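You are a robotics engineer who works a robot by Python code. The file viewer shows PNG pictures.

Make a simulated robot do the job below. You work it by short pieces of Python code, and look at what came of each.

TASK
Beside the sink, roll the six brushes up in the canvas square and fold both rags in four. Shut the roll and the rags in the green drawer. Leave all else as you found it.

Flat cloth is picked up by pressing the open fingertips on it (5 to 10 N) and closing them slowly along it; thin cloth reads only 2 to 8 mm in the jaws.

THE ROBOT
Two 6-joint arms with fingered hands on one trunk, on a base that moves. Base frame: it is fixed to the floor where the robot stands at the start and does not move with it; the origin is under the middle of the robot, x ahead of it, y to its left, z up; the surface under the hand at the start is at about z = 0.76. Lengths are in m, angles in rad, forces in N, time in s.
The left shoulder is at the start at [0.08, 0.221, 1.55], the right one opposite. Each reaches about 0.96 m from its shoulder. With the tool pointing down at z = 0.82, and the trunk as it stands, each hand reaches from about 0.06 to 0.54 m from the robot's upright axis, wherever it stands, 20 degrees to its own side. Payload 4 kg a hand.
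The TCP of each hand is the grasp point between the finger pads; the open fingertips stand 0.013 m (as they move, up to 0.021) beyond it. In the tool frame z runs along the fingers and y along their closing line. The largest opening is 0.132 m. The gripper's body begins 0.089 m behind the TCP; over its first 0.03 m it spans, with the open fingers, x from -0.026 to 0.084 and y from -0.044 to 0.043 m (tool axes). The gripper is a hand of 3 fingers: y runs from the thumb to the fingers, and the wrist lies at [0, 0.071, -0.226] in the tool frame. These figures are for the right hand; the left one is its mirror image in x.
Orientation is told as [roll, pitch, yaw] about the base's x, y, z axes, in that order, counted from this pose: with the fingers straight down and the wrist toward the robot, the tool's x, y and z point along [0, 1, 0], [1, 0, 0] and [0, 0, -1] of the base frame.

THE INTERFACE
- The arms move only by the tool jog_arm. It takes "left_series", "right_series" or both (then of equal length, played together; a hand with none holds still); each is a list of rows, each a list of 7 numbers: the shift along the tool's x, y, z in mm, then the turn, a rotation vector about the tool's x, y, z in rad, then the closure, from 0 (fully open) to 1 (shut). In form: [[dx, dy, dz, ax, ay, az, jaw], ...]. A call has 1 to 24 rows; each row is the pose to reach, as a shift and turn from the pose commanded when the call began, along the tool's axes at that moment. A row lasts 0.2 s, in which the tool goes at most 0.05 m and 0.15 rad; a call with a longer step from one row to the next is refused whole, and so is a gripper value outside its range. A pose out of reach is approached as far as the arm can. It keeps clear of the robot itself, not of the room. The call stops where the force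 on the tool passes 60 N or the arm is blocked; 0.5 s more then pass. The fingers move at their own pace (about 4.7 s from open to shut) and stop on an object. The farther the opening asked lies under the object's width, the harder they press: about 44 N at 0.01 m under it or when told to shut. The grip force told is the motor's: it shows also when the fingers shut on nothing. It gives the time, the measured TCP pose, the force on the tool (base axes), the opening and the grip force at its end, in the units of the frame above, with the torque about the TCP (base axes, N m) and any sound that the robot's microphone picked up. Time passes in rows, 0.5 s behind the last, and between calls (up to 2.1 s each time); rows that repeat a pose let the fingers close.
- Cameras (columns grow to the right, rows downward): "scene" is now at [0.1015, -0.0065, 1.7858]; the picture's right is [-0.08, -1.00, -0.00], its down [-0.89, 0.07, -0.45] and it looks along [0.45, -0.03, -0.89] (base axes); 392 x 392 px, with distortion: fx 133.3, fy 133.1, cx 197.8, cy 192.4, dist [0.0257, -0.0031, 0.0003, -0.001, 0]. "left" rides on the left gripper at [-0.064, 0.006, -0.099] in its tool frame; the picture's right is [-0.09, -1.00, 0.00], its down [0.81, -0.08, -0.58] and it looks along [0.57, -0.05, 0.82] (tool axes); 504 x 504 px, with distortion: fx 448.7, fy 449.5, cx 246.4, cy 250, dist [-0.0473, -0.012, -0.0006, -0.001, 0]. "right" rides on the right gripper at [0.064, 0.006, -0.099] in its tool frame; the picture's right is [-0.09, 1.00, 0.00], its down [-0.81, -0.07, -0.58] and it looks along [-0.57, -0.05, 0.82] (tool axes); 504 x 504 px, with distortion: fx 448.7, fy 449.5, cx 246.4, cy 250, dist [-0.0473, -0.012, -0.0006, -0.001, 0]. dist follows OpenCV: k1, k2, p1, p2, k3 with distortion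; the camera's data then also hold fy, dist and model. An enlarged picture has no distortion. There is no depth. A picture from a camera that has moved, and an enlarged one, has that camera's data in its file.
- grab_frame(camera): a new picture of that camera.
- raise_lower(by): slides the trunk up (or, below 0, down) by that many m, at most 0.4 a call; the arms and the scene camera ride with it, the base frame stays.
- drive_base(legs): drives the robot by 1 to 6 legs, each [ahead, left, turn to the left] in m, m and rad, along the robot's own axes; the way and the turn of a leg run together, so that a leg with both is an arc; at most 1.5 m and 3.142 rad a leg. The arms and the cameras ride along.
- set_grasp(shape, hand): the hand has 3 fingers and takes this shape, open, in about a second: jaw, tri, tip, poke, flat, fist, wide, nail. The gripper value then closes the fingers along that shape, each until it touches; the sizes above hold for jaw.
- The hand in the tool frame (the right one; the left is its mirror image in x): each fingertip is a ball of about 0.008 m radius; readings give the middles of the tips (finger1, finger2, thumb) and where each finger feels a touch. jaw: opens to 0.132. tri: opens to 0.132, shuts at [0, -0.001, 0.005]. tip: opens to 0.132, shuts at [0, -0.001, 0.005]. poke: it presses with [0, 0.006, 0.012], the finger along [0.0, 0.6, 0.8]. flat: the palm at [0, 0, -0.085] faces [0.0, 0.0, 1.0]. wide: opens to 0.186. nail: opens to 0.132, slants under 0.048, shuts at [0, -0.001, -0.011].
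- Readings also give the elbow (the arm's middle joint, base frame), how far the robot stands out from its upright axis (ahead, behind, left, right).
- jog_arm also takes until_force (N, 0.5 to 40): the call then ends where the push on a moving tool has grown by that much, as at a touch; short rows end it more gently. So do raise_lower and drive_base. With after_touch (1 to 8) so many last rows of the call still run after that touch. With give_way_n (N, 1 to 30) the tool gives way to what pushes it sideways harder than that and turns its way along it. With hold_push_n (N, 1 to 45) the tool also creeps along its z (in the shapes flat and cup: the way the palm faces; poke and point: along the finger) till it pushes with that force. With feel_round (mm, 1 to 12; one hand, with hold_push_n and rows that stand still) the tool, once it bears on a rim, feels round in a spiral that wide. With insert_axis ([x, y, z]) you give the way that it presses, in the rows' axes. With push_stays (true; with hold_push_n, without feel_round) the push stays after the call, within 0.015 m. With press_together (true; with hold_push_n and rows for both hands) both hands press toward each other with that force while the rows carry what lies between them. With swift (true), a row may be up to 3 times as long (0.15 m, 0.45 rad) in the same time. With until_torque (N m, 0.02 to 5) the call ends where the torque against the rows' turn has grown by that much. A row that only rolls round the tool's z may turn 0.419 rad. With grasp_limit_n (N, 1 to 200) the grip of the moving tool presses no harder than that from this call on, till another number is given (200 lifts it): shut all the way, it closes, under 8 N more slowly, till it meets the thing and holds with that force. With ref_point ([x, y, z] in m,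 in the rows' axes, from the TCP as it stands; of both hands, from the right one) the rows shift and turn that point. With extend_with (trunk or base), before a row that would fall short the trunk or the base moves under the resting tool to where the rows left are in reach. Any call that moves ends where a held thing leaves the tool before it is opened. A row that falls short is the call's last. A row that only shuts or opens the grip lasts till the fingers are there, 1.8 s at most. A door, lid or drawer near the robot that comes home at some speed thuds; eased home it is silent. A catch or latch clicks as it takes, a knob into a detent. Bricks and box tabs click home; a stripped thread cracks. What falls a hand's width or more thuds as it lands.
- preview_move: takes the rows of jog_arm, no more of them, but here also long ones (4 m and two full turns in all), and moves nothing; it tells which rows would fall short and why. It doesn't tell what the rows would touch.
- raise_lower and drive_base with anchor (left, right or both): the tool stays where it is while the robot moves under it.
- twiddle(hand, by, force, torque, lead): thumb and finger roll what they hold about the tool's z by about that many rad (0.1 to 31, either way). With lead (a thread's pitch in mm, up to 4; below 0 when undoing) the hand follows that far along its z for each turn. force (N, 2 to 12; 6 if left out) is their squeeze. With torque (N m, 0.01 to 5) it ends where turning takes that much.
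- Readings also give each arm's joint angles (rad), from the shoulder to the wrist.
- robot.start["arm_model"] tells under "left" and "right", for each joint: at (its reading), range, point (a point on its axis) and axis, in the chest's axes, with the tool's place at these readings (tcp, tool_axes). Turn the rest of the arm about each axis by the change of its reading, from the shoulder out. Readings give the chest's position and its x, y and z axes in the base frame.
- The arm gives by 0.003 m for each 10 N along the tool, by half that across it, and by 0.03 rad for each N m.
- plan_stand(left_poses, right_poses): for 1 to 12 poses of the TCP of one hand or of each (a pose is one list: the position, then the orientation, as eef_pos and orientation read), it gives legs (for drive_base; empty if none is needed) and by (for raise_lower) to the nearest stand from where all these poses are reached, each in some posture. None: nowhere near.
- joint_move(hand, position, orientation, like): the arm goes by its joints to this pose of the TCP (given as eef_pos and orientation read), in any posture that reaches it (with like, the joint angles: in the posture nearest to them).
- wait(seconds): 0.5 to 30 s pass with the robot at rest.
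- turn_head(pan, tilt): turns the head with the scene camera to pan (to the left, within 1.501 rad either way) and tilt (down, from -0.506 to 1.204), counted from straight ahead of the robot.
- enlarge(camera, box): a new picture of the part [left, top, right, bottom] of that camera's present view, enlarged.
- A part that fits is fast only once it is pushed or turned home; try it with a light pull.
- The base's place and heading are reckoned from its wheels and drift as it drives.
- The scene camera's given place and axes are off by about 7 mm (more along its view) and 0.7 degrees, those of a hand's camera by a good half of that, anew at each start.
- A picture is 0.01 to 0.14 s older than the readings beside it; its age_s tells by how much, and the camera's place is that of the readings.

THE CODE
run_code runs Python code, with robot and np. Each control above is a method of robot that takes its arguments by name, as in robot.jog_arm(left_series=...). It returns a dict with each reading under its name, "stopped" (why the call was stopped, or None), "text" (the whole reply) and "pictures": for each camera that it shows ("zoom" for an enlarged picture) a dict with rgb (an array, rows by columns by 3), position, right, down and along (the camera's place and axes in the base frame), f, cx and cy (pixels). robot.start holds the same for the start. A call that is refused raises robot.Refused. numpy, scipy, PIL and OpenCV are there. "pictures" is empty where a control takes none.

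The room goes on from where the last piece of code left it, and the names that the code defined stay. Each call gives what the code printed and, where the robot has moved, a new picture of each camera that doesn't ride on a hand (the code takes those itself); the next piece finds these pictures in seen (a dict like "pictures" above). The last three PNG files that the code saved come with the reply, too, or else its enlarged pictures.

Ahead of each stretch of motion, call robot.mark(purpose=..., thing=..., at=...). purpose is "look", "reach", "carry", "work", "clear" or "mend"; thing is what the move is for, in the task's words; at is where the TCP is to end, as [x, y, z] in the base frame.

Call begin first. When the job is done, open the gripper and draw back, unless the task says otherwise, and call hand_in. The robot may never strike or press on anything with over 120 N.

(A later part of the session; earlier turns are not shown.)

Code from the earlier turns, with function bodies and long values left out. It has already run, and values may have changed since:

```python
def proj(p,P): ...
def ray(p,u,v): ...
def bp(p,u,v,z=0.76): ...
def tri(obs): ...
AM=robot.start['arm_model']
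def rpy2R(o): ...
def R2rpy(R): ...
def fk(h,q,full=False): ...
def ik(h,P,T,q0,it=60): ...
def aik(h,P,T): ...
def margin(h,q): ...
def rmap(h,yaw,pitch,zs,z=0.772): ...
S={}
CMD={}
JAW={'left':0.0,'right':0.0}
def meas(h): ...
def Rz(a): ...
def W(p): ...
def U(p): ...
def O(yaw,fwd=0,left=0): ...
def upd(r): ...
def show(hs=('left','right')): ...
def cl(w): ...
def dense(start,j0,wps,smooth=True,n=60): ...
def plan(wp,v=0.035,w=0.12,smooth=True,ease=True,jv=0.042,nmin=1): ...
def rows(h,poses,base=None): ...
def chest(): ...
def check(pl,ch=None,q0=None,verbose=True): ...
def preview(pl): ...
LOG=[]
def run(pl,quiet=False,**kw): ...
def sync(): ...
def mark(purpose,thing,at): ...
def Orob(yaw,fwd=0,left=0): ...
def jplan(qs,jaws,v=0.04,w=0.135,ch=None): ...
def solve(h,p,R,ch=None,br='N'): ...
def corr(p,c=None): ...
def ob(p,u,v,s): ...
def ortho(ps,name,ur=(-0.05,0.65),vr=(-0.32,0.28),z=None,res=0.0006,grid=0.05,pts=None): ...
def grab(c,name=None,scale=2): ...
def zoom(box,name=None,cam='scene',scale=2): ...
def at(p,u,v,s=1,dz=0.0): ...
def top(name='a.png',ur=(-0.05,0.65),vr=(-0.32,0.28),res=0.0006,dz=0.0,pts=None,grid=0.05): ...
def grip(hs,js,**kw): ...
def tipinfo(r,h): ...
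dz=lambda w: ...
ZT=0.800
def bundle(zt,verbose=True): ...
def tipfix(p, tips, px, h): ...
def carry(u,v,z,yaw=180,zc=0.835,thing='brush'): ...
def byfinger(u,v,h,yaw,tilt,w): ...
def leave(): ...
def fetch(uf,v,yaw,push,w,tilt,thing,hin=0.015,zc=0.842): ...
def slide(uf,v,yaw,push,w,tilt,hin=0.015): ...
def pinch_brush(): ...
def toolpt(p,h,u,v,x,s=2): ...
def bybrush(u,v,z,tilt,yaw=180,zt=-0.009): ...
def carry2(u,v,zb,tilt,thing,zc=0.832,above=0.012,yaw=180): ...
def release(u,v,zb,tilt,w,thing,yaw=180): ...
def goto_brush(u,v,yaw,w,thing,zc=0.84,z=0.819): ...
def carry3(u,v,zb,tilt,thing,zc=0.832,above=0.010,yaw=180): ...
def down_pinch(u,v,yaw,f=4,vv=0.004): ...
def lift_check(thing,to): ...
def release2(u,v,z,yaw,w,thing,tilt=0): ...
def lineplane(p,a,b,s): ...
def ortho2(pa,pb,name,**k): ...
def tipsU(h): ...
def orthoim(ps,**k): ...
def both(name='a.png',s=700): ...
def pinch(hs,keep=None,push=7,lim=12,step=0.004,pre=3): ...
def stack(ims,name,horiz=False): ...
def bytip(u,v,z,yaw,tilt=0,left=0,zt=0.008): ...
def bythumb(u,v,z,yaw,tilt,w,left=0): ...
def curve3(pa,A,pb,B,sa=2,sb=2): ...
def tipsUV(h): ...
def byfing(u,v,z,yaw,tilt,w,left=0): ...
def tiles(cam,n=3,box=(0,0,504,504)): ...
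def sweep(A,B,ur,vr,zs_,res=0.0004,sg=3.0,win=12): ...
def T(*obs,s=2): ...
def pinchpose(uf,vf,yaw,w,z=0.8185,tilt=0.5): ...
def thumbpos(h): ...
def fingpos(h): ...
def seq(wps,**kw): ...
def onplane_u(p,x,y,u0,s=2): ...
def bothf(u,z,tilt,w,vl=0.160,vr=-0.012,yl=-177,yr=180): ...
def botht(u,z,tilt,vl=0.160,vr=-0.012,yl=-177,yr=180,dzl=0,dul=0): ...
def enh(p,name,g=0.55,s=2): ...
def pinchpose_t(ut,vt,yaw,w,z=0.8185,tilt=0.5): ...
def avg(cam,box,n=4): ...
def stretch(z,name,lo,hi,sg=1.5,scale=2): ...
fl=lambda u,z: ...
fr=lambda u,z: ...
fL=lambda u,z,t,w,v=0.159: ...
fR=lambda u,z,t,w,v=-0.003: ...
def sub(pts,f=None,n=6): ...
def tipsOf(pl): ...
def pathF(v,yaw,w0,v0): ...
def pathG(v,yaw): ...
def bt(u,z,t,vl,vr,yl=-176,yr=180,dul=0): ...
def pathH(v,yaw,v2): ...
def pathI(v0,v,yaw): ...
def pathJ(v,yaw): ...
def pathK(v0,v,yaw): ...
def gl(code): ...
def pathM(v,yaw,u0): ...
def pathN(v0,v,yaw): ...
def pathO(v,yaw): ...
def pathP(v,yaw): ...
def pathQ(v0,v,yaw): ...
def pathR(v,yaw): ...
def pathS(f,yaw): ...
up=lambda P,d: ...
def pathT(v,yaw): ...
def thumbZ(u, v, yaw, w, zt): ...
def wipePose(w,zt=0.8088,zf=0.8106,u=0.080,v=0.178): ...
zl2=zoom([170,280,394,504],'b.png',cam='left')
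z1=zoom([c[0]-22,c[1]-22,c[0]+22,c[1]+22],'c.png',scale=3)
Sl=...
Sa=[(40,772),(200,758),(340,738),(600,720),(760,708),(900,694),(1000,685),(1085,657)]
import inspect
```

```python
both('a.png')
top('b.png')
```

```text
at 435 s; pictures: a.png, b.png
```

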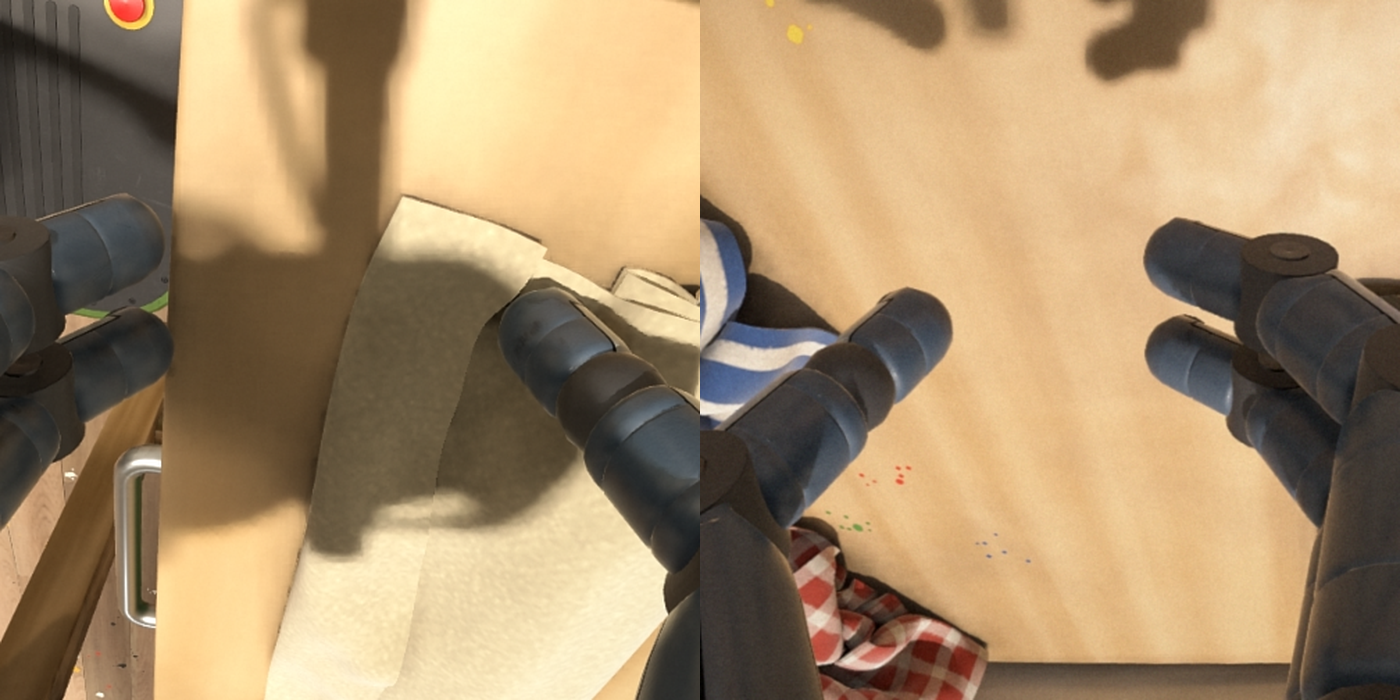

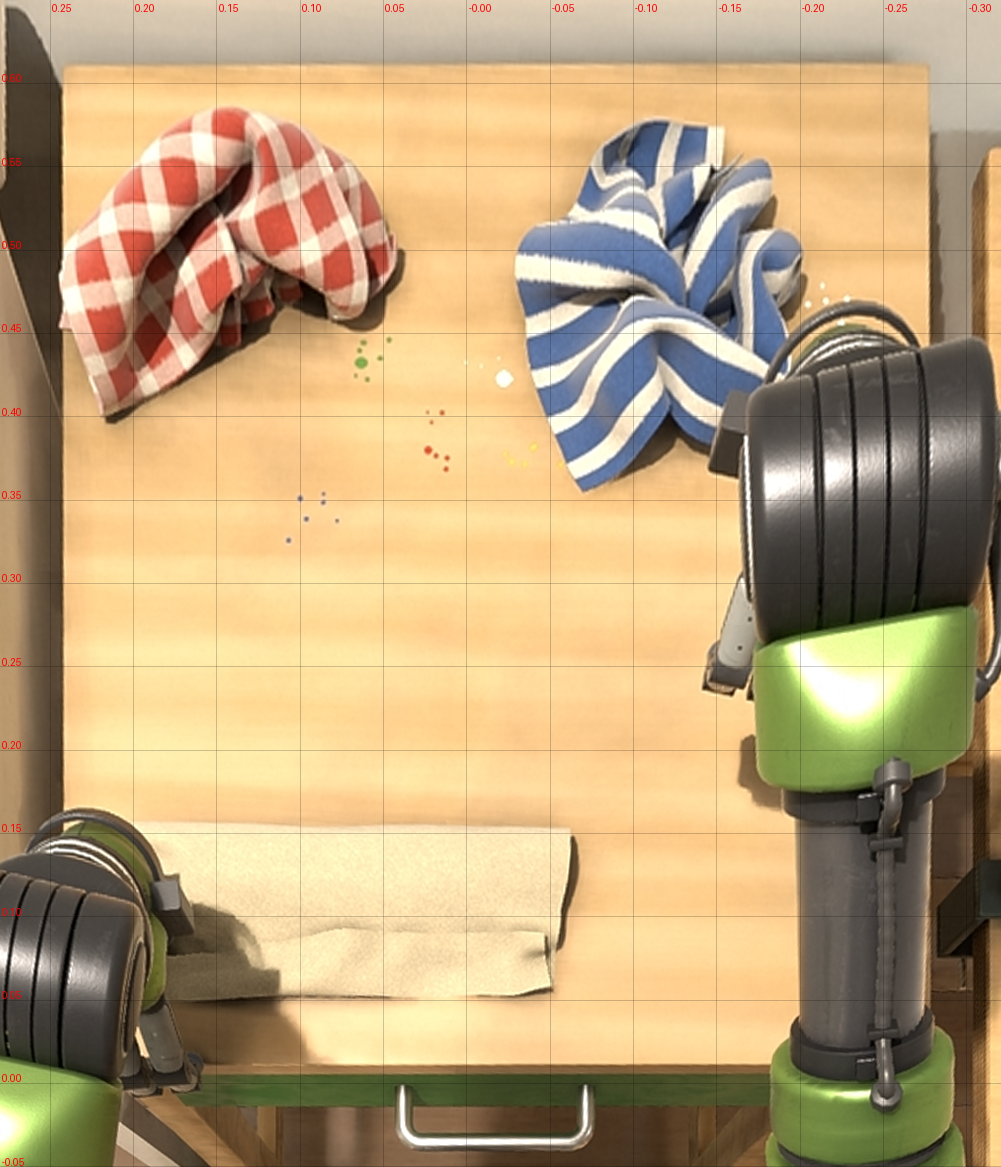

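```python
print(AM['left']['range']); print(AM['right']['range'])
cp,cR=chest()
for h in ['left','right']:
    pts=fk(h,np.array(S[h+'_joint angles']),True)[2]@cR.T+cp
    print(h,[np.round(U(p),3).tolist() for p in pts])
def chs(du=0,dv=0,dz=0):
    cp,cR=chest(); return (cp+W([du,dv,dz])-W([0,0,0]),cR)
def feas(h,u,v,z,yaw,tilt=0,left=0,ch=None):
    q=solve(h,W([u,v,z]),O(yaw,tilt,left),ch)
    if q is None: return None
    c=chest() if ch is None else ch
    pts=fk(h,q,True)[2]@c[1].T+c[0]
    return round(float(margin(h,q)),2),round(float(pts[3][2]),2)
for dz in [0,-0.12]:
  for (du,dv) in [(0,0),(0.04,0),(0.04,-0.1)]:
    print(dz,du,dv,'A left',[(y,feas('left',0.37,-0.075,0.815,y,0,0,chs(du,dv,dz))) for y in (160,180,210,240,270)])
print('A right',[(y,feas('right',0.37,-0.075,0.815,y)) for y in (70,90,120,150,180,200)])
for t in (20,30,40,50,60):
    print('B right',t,[(y,feas('right',0.55,-0.15,0.82,y,t)) for y in (90,120,150,180,200)])
for z in (1.0,1.06,1.12):
  for t in (0,25,45,60):
    print('hang',z,t,[(u,feas('left',u,0.10,z,186,t),feas('right',u,-0.16,z,175,t)) for u in (0.2,0.28,0.36)])
zb1=zoom([183,88,243,148],'a.png')
print(proj(corr(grab('scene')),np.array([W([0.352,-0.068,ZT]),W([0.568,-0.153,ZT]),W([0.47,0.15,ZT])])))
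```

```text
[[-1.8675, 1.8675], [-1.15192, 2.16421], [0.0, 0.0], [0.03491, 2.56563], [-2.86234, 2.86234], [-2.00713, 2.00713], [-3.00197, 3.00197]]
[[-1.8675, 1.8675], [-1.15192, 2.16421], [0.0, 0.0], [0.03491, 2.56563], [-2.86234, 2.86234], [-2.00713, 2.00713], [-3.00197, 3.00197]]
left [[-0.234, 0.221, 1.424], [-0.234, 0.221, 1.32], [-0.278, 0.232, 1.217], [-0.349, 0.249, 0.962], [-0.236, 0.221, 0.964], [-0.024, 0.169, 1.044], [0.019, 0.173, 0.989]]
right [[-0.236, -0.221, 1.424], [-0.236, -0.221, 1.32], [-0.23, -0.219, 1.208], [-0.18, -0.207, 0.948], [-0.074, -0.18, 0.988], [0.1, -0.135, 1.134], [0.153, -0.144, 1.089]]
0 0 0 A left [(160, (0.0, 1.05)), (180, (0.45, 1.05)), (210, (0.72, 1.08)), (240, None), (270, None)]
0 0.04 0 A left [(160, (0.03, 1.02)), (180, (0.45, 1.02)), (210, (0.65, 1.05)), (240, (0.41, 1.09)), (270, None)]
0 0.04 -0.1 A left [(160, (-0.12, 0.99)), (180, (0.26, 0.99)), (210, (0.64, 1.01)), (240, (0.38, 1.03)), (270, (0.13, 1.07))]
-0.12 0 0 A left [(160, (-0.03, 0.94)), (180, (0.34, 0.95)), (210, (0.49, 0.97)), (240, (0.27, 1.01)), (270, None)]
-0.12 0.04 0 A left [(160, (-0.0, 0.91)), (180, (0.34, 0.92)), (210, (0.4, 0.94)), (240, (0.16, 0.97)), (270, (-0.07, 1.02))]
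-0.12 0.04 -0.1 A left [(160, (-0.13, 0.89)), (180, (0.18, 0.89)), (210, (0.39, 0.91)), (240, (0.15, 0.93)), (270, (-0.11, 0.96))]
A right [(70, None), (90, (0.26, 1.1)), (120, (0.49, 1.05)), (150, (0.74, 1.02)), (180, (0.15, 1.01)), (200, (0.0, 1.01))]
B right 20 [(90, None), (120, None), (150, None), (180, (0.23, 1.13)), (200, (0.33, 1.13))]
B right 30 [(90, None), (120, None), (150, (0.47, 1.1)), (180, (0.42, 1.07)), (200, (0.61, 1.07))]
B right 40 [(90, None), (120, (0.33, 1.11)), (150, (0.58, 1.07)), (180, (0.67, 1.05)), (200, (0.68, 1.05))]
B right 50 [(90, None), (120, (0.42, 1.08)), (150, (0.55, 1.06)), (180, (0.15, 1.04)), (200, (0.27, 1.04))]
B right 60 [(90, None), (120, None), (150, None), (180, (-0.07, 1.06)), (200, (-0.02, 1.05))]
hang 1.0 0 [(0.2, (0.13, 0.97), (0.02, 0.97)), (0.28, (0.12, 1.0), (0.02, 1.0)), (0.36, (0.12, 1.04), (0.02, 1.03))]
hang 1.0 25 [(0.2, (0.18, 0.95), (0.11, 0.94)), (0.28, (0.21, 0.96), (0.08, 0.96)), (0.36, (0.2, 0.98), (0.08, 0.98))]
hang 1.0 45 [(0.2, (0.17, 0.95), (0.12, 0.95)), (0.28, (0.36, 0.94), (0.25, 0.94)), (0.36, (0.42, 0.96), (0.22, 0.95))]
hang 1.0 60 [(0.2, (0.25, 0.95), (0.21, 0.96)), (0.28, (0.42, 0.94), (0.38, 0.94)), (0.36, (0.63, 0.95), (0.59, 0.95))]
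hang 1.06 0 [(0.2, (0.0, 1.0), (-0.01, 0.99)), (0.28, (0.09, 1.03), (-0.0, 1.02)), (0.36, (0.1, 1.06), (0.01, 1.06))]
hang 1.06 25 [(0.2, (0.11, 0.96), (0.04, 0.95)), (0.28, (0.15, 0.97), (0.04, 0.97)), (0.36, (0.15, 1.0), (0.04, 1.0))]
hang 1.06 45 [(0.2, (0.06, 0.94), (0.01, 0.94)), (0.28, (0.26, 0.95), (0.15, 0.95)), (0.36, (0.3, 0.97), (0.14, 0.96))]
hang 1.06 60 [(0.2, (0.12, 0.95), (0.07, 0.95)), (0.28, (0.3, 0.94), (0.25, 0.94)), (0.36, (0.52, 0.95), (0.37, 0.95))]
hang 1.12 0 [(0.2, (-0.14, 1.03), (-0.16, 1.03)), (0.28, (0.01, 1.06), (-0.03, 1.05)), (0.36, (0.07, 1.1), (-0.01, 1.09))]
hang 1.12 25 [(0.2, (0.06, 0.98), (-0.02, 0.98)), (0.28, (0.08, 1.0), (-0.0, 1.0)), (0.36, (0.1, 1.03), (0.01, 1.02))]
hang 1.12 45 [(0.2, (-0.01, 0.95), (-0.08, 0.95)), (0.28, (0.2, 0.96), (0.08, 0.96)), (0.36, (0.2, 0.98), (0.08, 0.98))]
hang 1.12 60 [(0.2, (0.01, 0.94), (-0.05, 0.95)), (0.28, (0.2, 0.95), (0.15, 0.94)), (0.36, (0.41, 0.96), (0.22, 0.96))]
[[200.06874762 168.91623142]
 [208.67184194 145.15848491]
 [168.41777599 157.45046249]]
at 435 s; pictures: a.png
```

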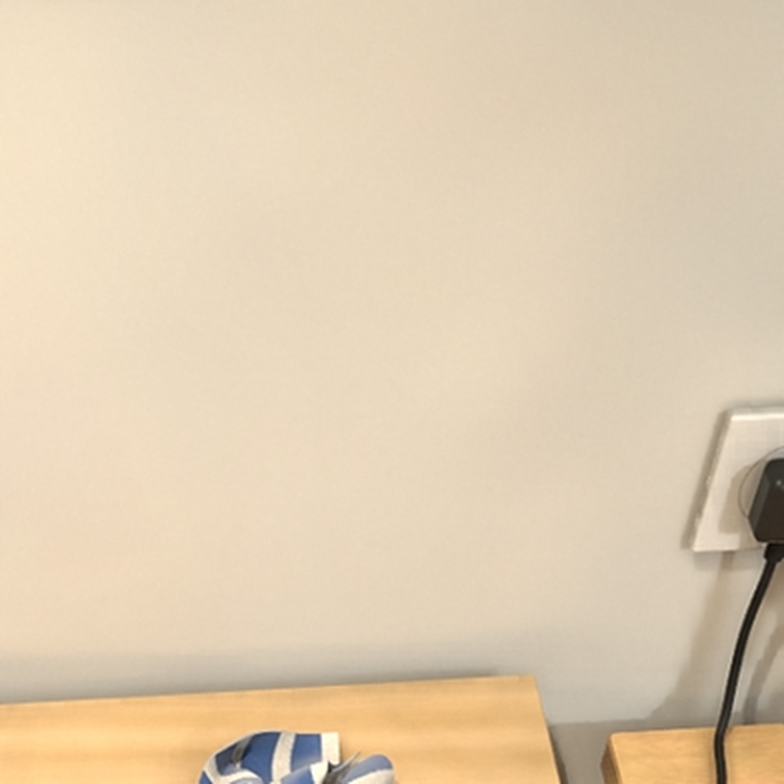

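```python
zb1=zoom([188,138,224,174],'a.png',scale=3)
zr1=zoom([150,137,190,177],'b.png',scale=3)
print(zb1['rgb'].shape)
```

```text
(392, 392, 3)
at 435 s; pictures: a.png, b.png
```

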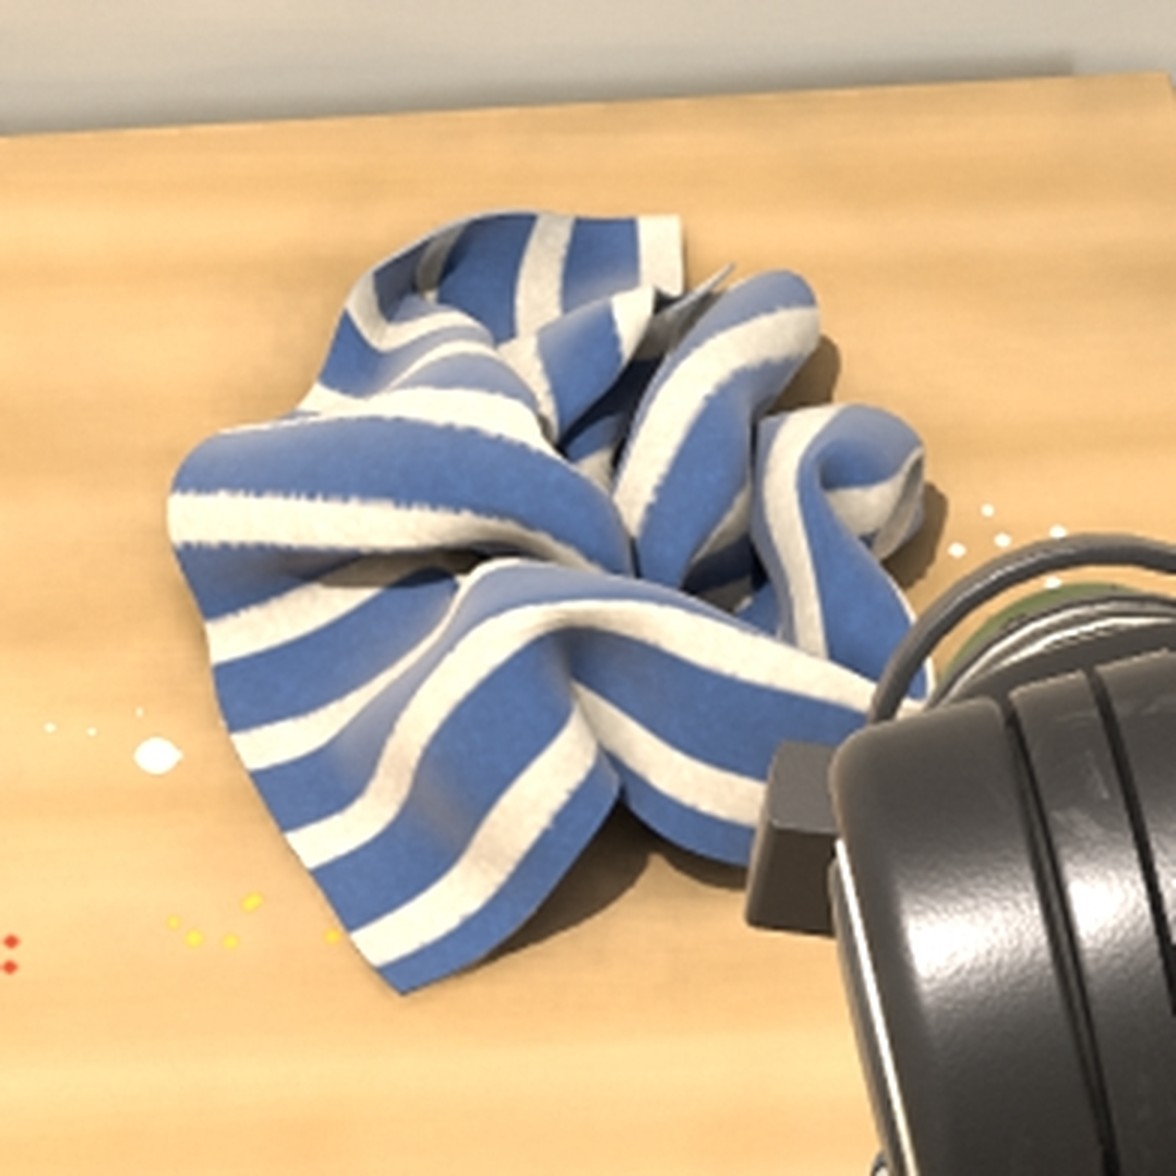

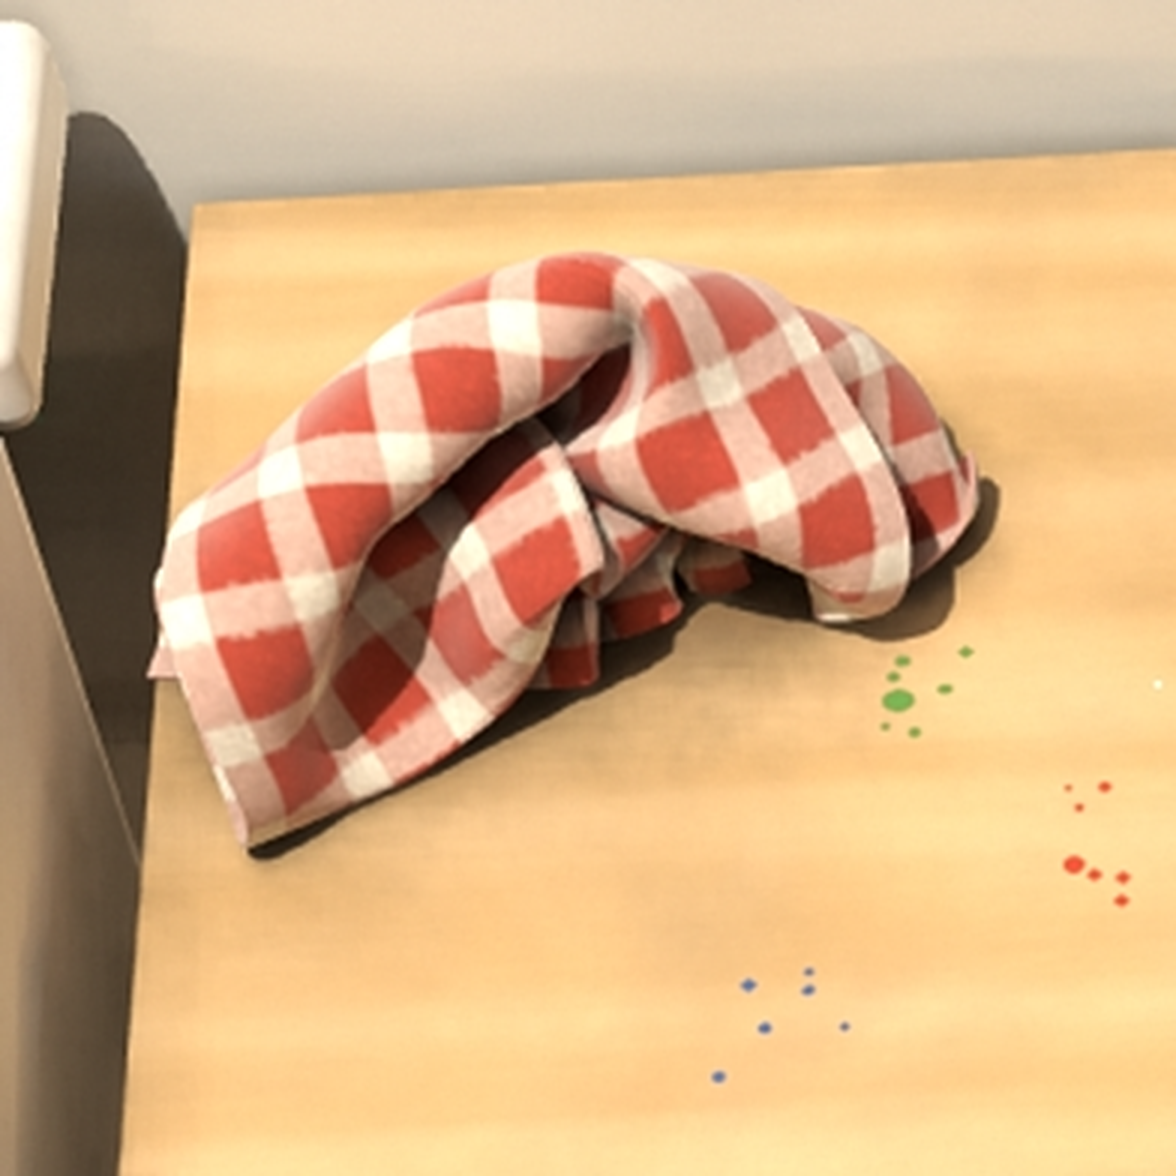

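```python
mark('clear','roll',W([0.06,0.17,0.865]))
wp={'left':[(W([0.047,0.174,0.830]),O(-174,2),JAW['left']),(W([0.062,0.170,0.865]),O(-174,6),JAW['left'])],
    'right':[(W([0.23,-0.152,0.928]),O(169,12),cl(0.04)),(W([0.27,-0.157,0.932]),O(171,16),cl(0.04))]}
pl=plan(wp,v=0.02); check(pl); r=run(pl)
L,Rr=both('a.png')
```

```text
left 5 rows; maxerr 0.0001 bad [] maxdq 0.03 minmargin 0.12 qend [-0.28 -0.4   0.    2.44 -0.28 -1.29 -2.78] elbow zmin 0.96
right 5 rows; maxerr 0.0001 bad [] maxdq 0.04 minmargin 0.18 qend [-0.2   0.13  0.    2.08 -0.27 -1.28 -2.82] elbow zmin 0.95
min wrist dist 0.342
left joints allow a turn about the tool's z of: [0.175, -1.222] | right joints allow a turn about the tool's z of: [1.396, -0.175]
left uvz [0.0627 0.1703 0.8637] rpy [   0.4    5.8 -174.2] F [-0.7, 1.3, -0.2] w 0.0586 g 0.0 q [-0.276, -0.41, 0.0, 2.45, -0.278, -1.285, -2.784]
right uvz [ 0.2711 -0.1571  0.9294] rpy [ -2.3  15.4 170.4] F [-1.0, 1.3, 0.4] w 0.0406 g 0.1 q [-0.208, 0.131, 0.0, 2.086, -0.284, -1.286, -2.819]
t 436.6 stopped None chest [0.0191, -0.1379, 1.3198]
at 437 s; pictures: scene, a.png
```

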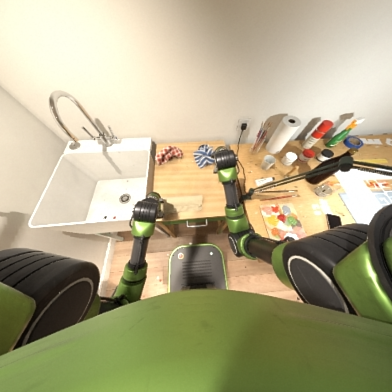

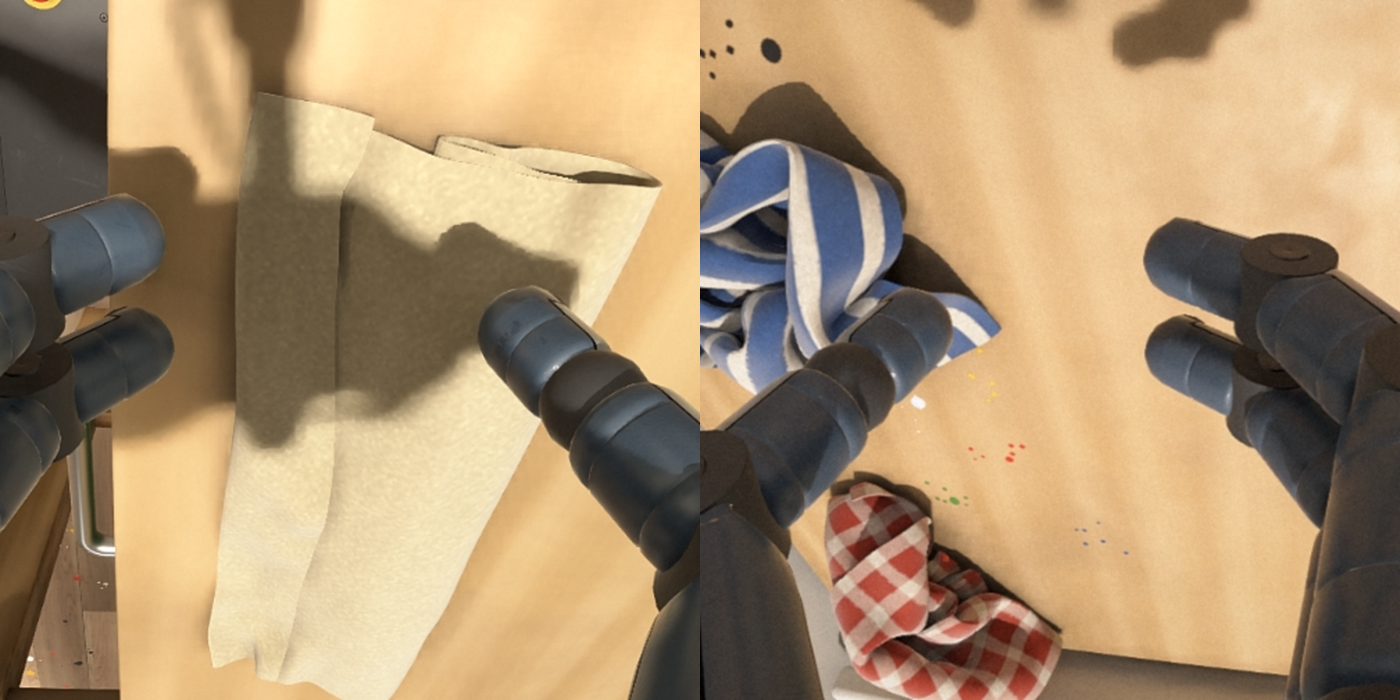

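```python
R_a=Rr
mark('reach','blue rag',W([0.47,-0.155,0.915]))
wp={'left':[(W([0.13,0.16,0.92]),O(-172,18),cl(0.056)),(W([0.24,0.12,0.96]),O(-170,30),cl(0.05))],
    'right':[(W([0.37,-0.158,0.93]),O(175,26),cl(0.04)),(W([0.47,-0.155,0.915]),O(180,35),cl(0.04))]}
pl=plan(wp,v=0.035); check(pl); r=run(pl)
L_b=grab('left','a.png'); R_b=grab('right','b.png')
```

```text
left 8 rows; maxerr 0.0000 bad [] maxdq 0.06 minmargin 0.10 qend [-0.36 -0.03  0.    2.25 -0.51 -1.1  -2.62] elbow zmin 0.94
right 8 rows; maxerr 0.0000 bad [] maxdq 0.11 minmargin 0.08 qend [-0.13  0.41  0.    1.47 -0.22 -0.58 -2.92] elbow zmin 0.96
min wrist dist 0.345
left joints allow a turn about the tool's z of: [0.175, -1.396] | right joints allow a turn about the tool's z of: [6.109, 0.0]
left uvz [0.2405 0.1202 0.9584] rpy [   5.7   29.3 -168.5] F [0.1, 0.8, 0.0] w 0.0502 g 0.0 q [-0.356, -0.044, 0.0, 2.265, -0.506, -1.101, -2.623]
right uvz [ 0.4704 -0.1564  0.9116] rpy [1.000e-01 3.470e+01 1.799e+02] F [-1.4, 2.3, 0.9] w 0.0406 g 0.2 q [-0.133, 0.401, 0.0, 1.48, -0.232, -0.592, -2.915]
t 438.7 stopped None chest [0.0204, -0.138, 1.3198]
at 439 s; pictures: scene, a.png, b.png
```

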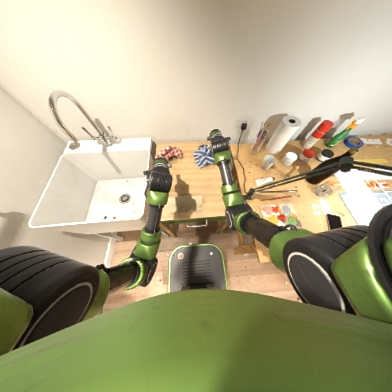

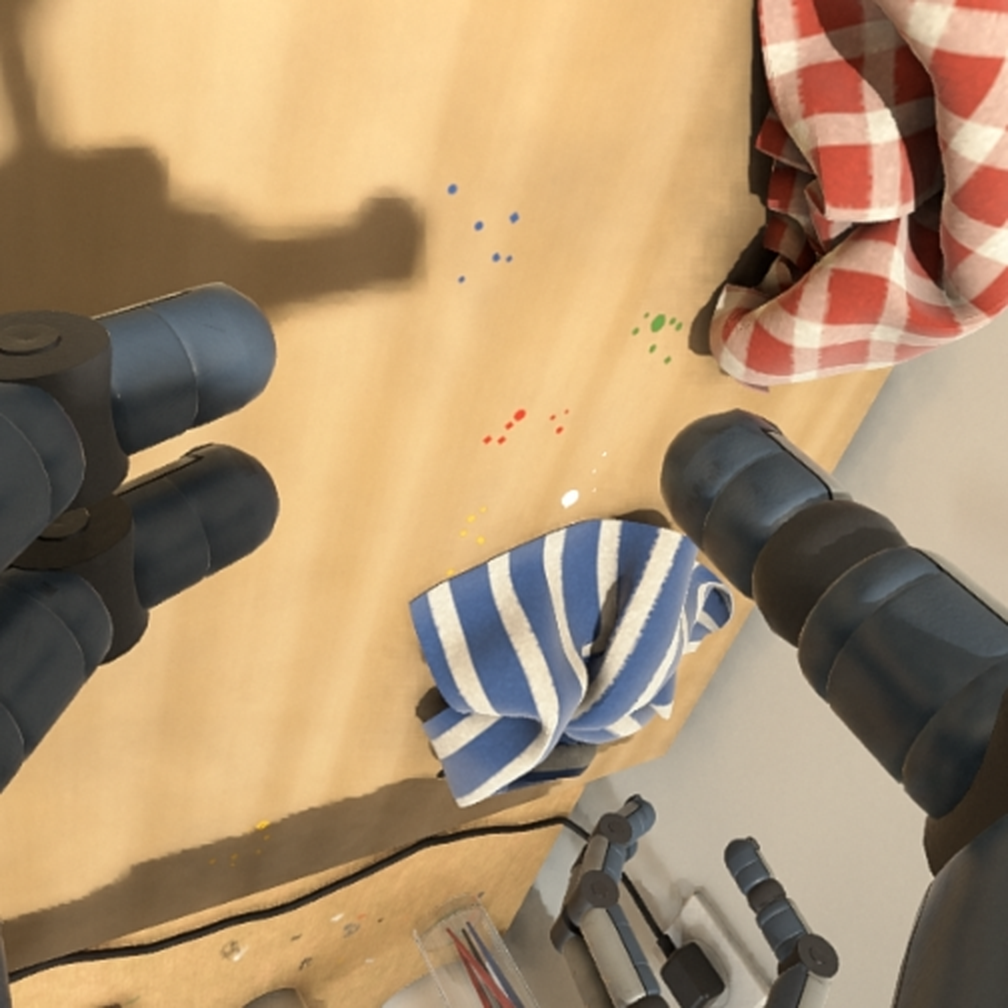

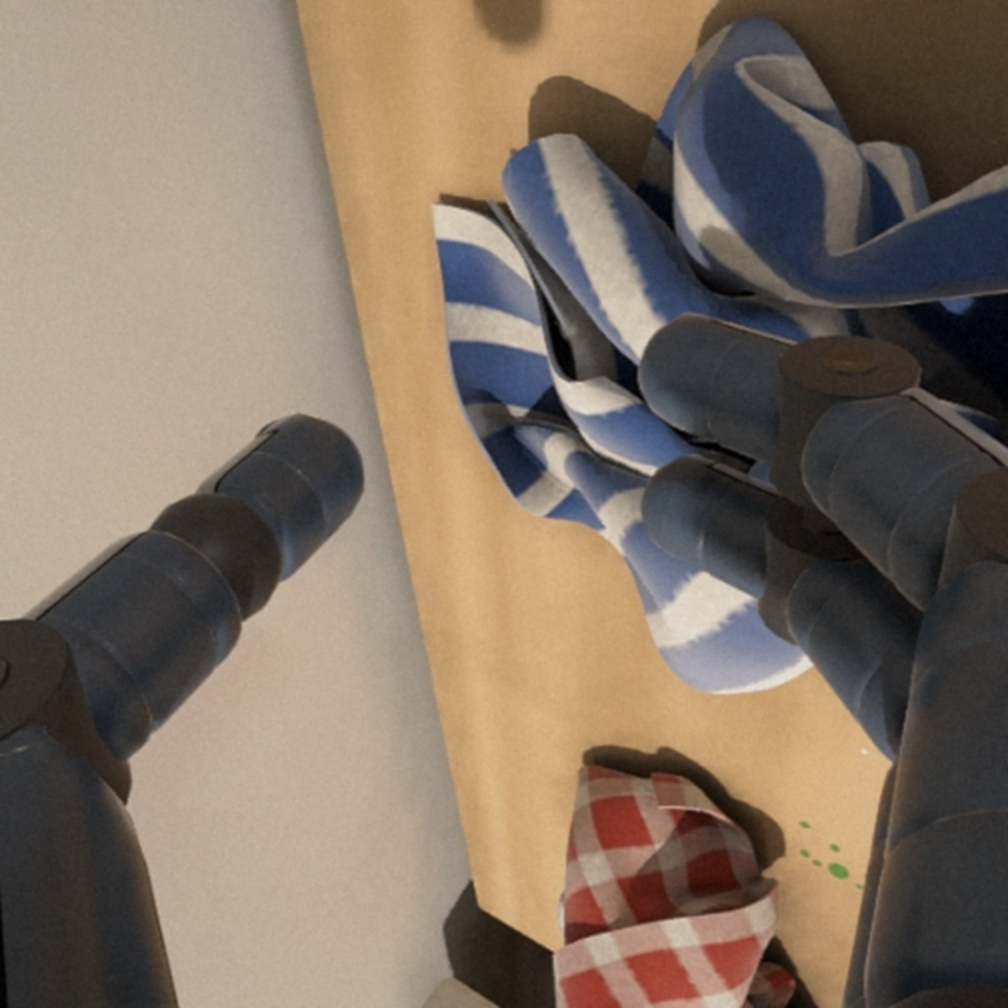

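```python
def T2(*obs):
    X,e=tri([(corr(p),(x+.5)/s-.5,(y+.5)/s-.5) for p,x,y,s in obs]); return np.round(U(X),4),[np.round(x,1).tolist() for x in e]
print('B',T2((R_b,433,203,2),(zb1,680,216,3)))
print('tip2',T2((R_b,490,202,2),(zb1,733,264,3)))
print('ridge',T2((R_b,565,378,2),(zb1,653,288,3)))
print('A',T2((L_b,411,601,2),(zb1,402,994,3)))
print('cusp',T2((L_b,452,707,2),(zb1,620,785,3)))
zb2=zoom([188,138,224,174],'a.png',scale=3)
zl=zoom([190,245,380,435],'b.png',cam='left',scale=2)
zr=zoom([190,40,380,230],'c.png',cam='right',scale=2)
```

```text
B (array([ 0.5667, -0.1537,  0.8057]), [[-1.3, 0.5], [0.4, 1.2]])
tip2 (array([ 0.5359, -0.1611,  0.8203]), [[-1.4, 0.7], [0.5, 1.2]])
ridge (array([ 0.4973, -0.1362,  0.8521]), [[-2.6, 1.2], [0.8, 1.9]])
A (array([ 0.354 , -0.0696,  0.8035]), [[-1.1, -0.3], [-0.0, -1.4]])
cusp (array([ 0.3789, -0.1172,  0.8298]), [[3.5, 0.9], [0.8, 5.4]])
at 439 s; pictures: a.png, b.png, c.png
```

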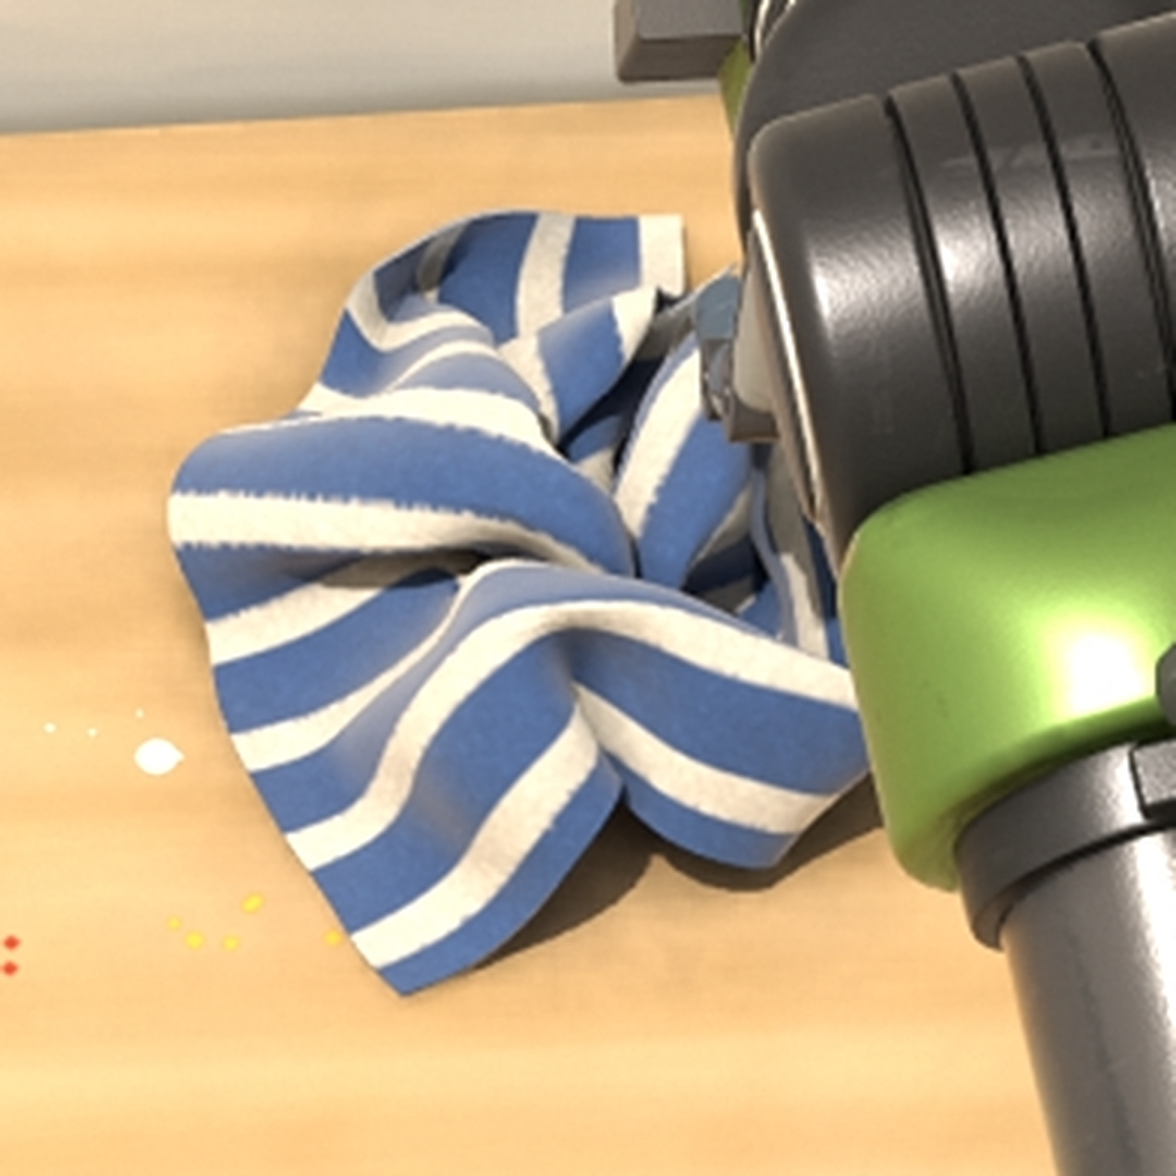

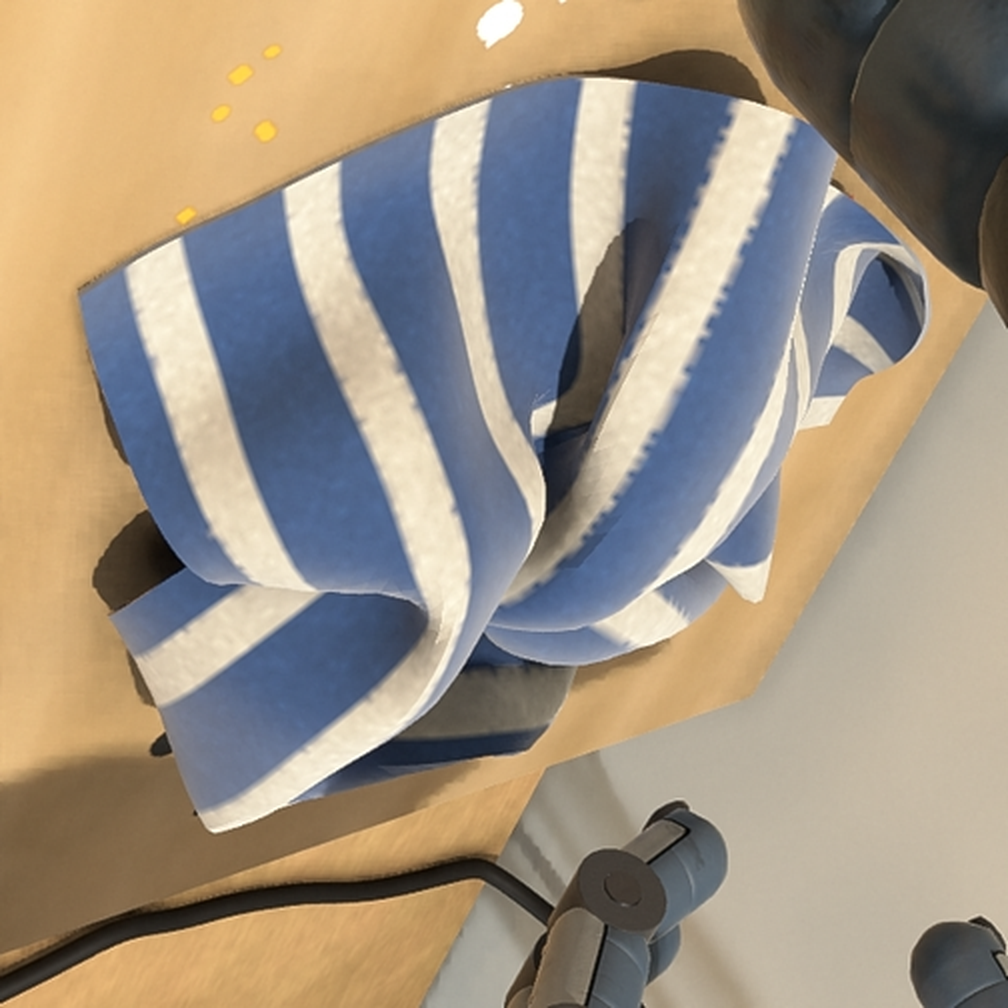

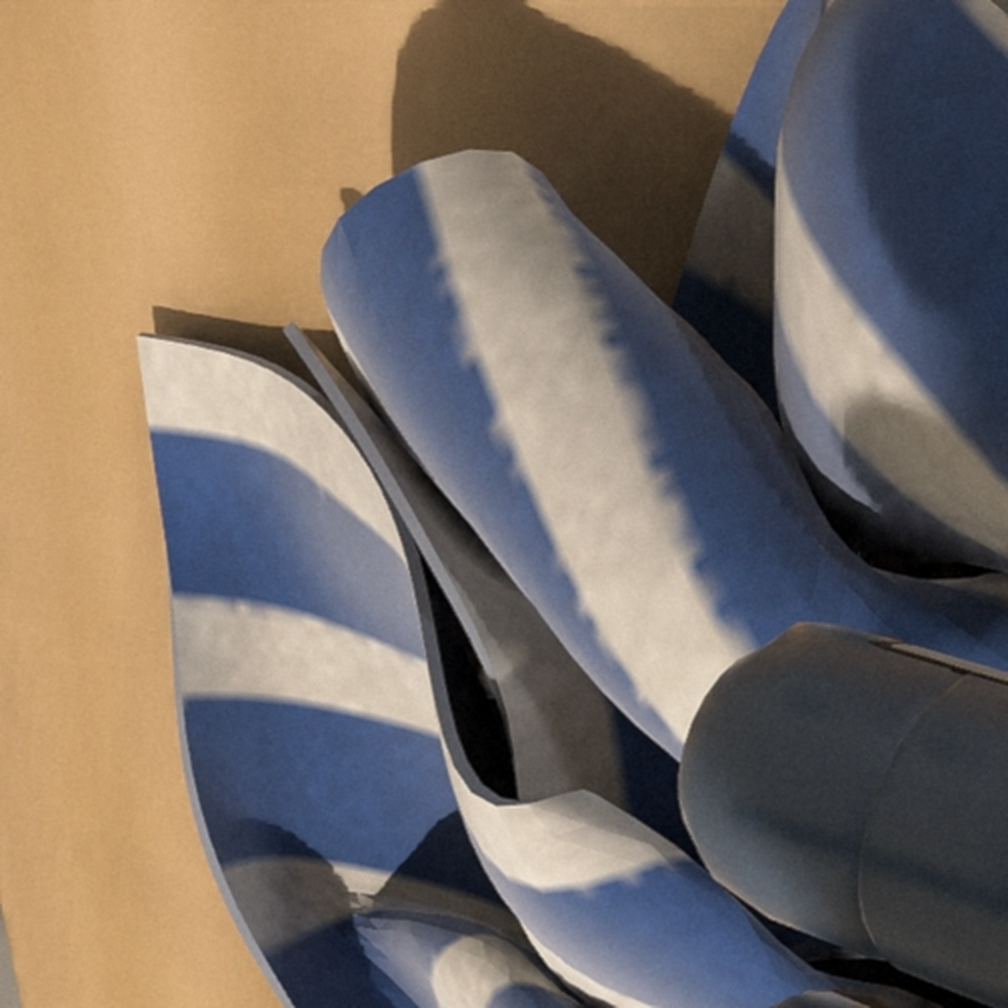

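```python
E=[at(zb2,x,y,3,0.003) for x,y in [(402,994),(352,935),(290,840),(232,738),(480,965)]]
print(np.round(E,4))
A=np.array([0.354,-0.069]); d=(E[2]-E[0])[:2]; d/=np.linalg.norm(d); print('edge dir',np.degrees(np.arctan2(d[1],d[0])))
nin=np.array([d[1],-d[0]])
yawA=np.degrees(np.arctan2(-nin[1],-nin[0])); print(yawA)
fA=A+0.021*d+0.005*nin
pA=pinchpose(fA[0],fA[1],yawA,0.030); print(U(pA[0]))
mark('reach','blue rag',pA[0])
up=np.array([0,0,1.])
wp={'right':[(W([0.41,-0.125,0.915]),O(145,17),cl(0.035)),(pA[0]+0.068*up,O(yawA+4,2),cl(0.03)),(pA[0]+0.03*up,pA[1],pA[2])]}
pl=plan(wp,v=0.03); check(pl); r=run(pl)
L,Rr=both('a.png')
```

```text
[[ 0.3537 -0.0695  0.803 ]
 [ 0.3698 -0.0603  0.803 ]
 [ 0.3959 -0.0492  0.803 ]
 [ 0.4245 -0.0388  0.803 ]
 [ 0.36   -0.0865  0.803 ]]
edge dir 25.69738455821991
115.69738455821994
[ 0.38502032 -0.08512473  0.8185    ]
right 13 rows; maxerr 0.0000 bad [] maxdq 0.15 minmargin 0.17 qend [-0.33  0.72  0.    0.99 -0.69 -1.6  -1.75] elbow zmin 0.99
right joints allow a turn about the tool's z of: [0.873, -1.222]
right uvz [ 0.3857 -0.0854  0.8458] rpy [-1.000e-01  2.000e-01  1.154e+02] F [0.0, 0.6, 0.4] w 0.0307 g 0.1 q [-0.335, 0.716, 0.0, 1.0, -0.698, -1.606, -1.747]
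t 441.8 stopped None chest [0.0208, -0.1374, 1.3198]
at 442 s; pictures: scene, a.png
```

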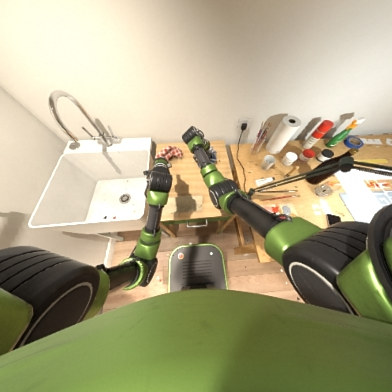

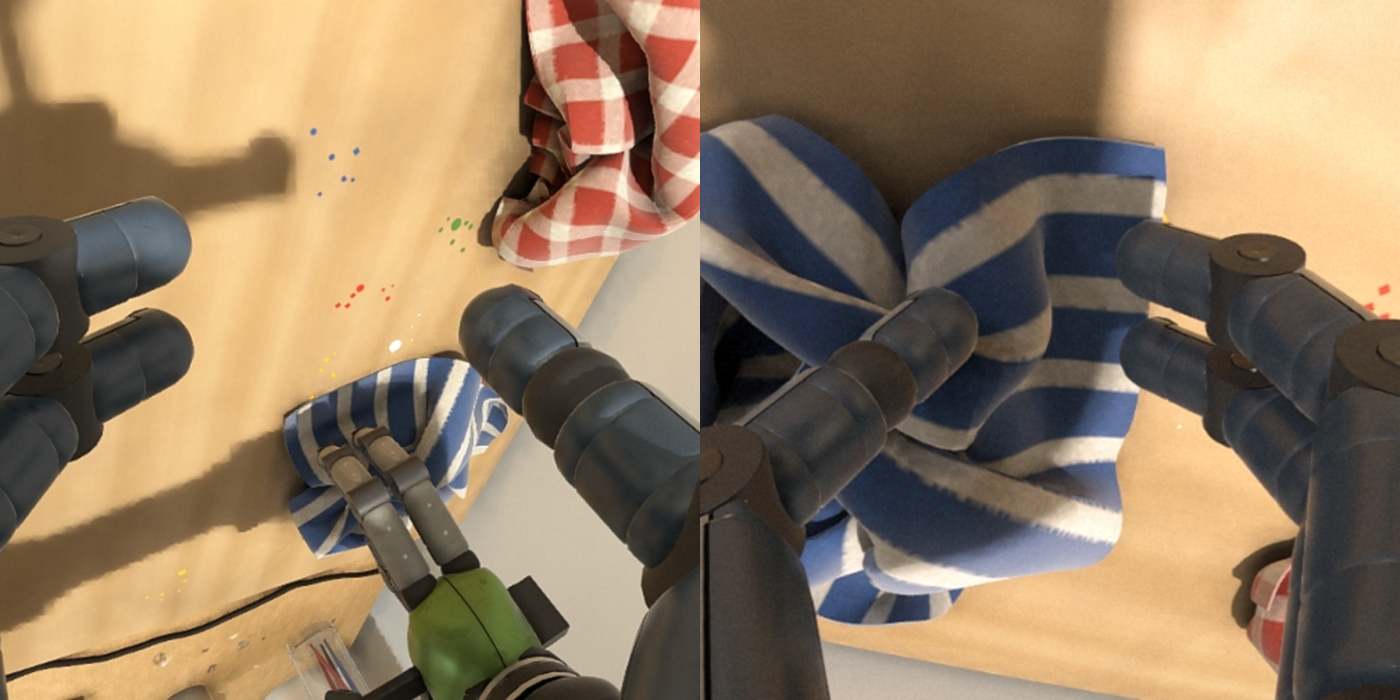

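```python
fA=A+0.020*d+0.001*nin
pA=pinchpose(fA[0],fA[1],yawA,0.030,z=0.8195)
pl=plan({'right':[pA]},v=0.012); r=run(pl)
Rr=grab('right'); L=grab('left')
ortho(Rr,'a.png',ur=(0.32,0.46),vr=(-0.15,-0.01),z=0.803,res=0.00015,grid=0.01,pts=tipsU('right'))
zoom([180,250,340,410],'b.png',cam='left')
```

```text
right joints allow a turn about the tool's z of: [0.698, -1.222]
right uvz [ 0.3827 -0.0827  0.8167] rpy [-1.000e-01  2.000e-01  1.154e+02] F [-0.5, 0.7, 0.0] w 0.0307 g 0.0 q [-0.34, 0.709, 0.0, 0.927, -0.698, -1.546, -1.691]
t 443.3 stopped None chest [0.0207, -0.1374, 1.3198]
at 443 s; pictures: scene, a.png, b.png
```

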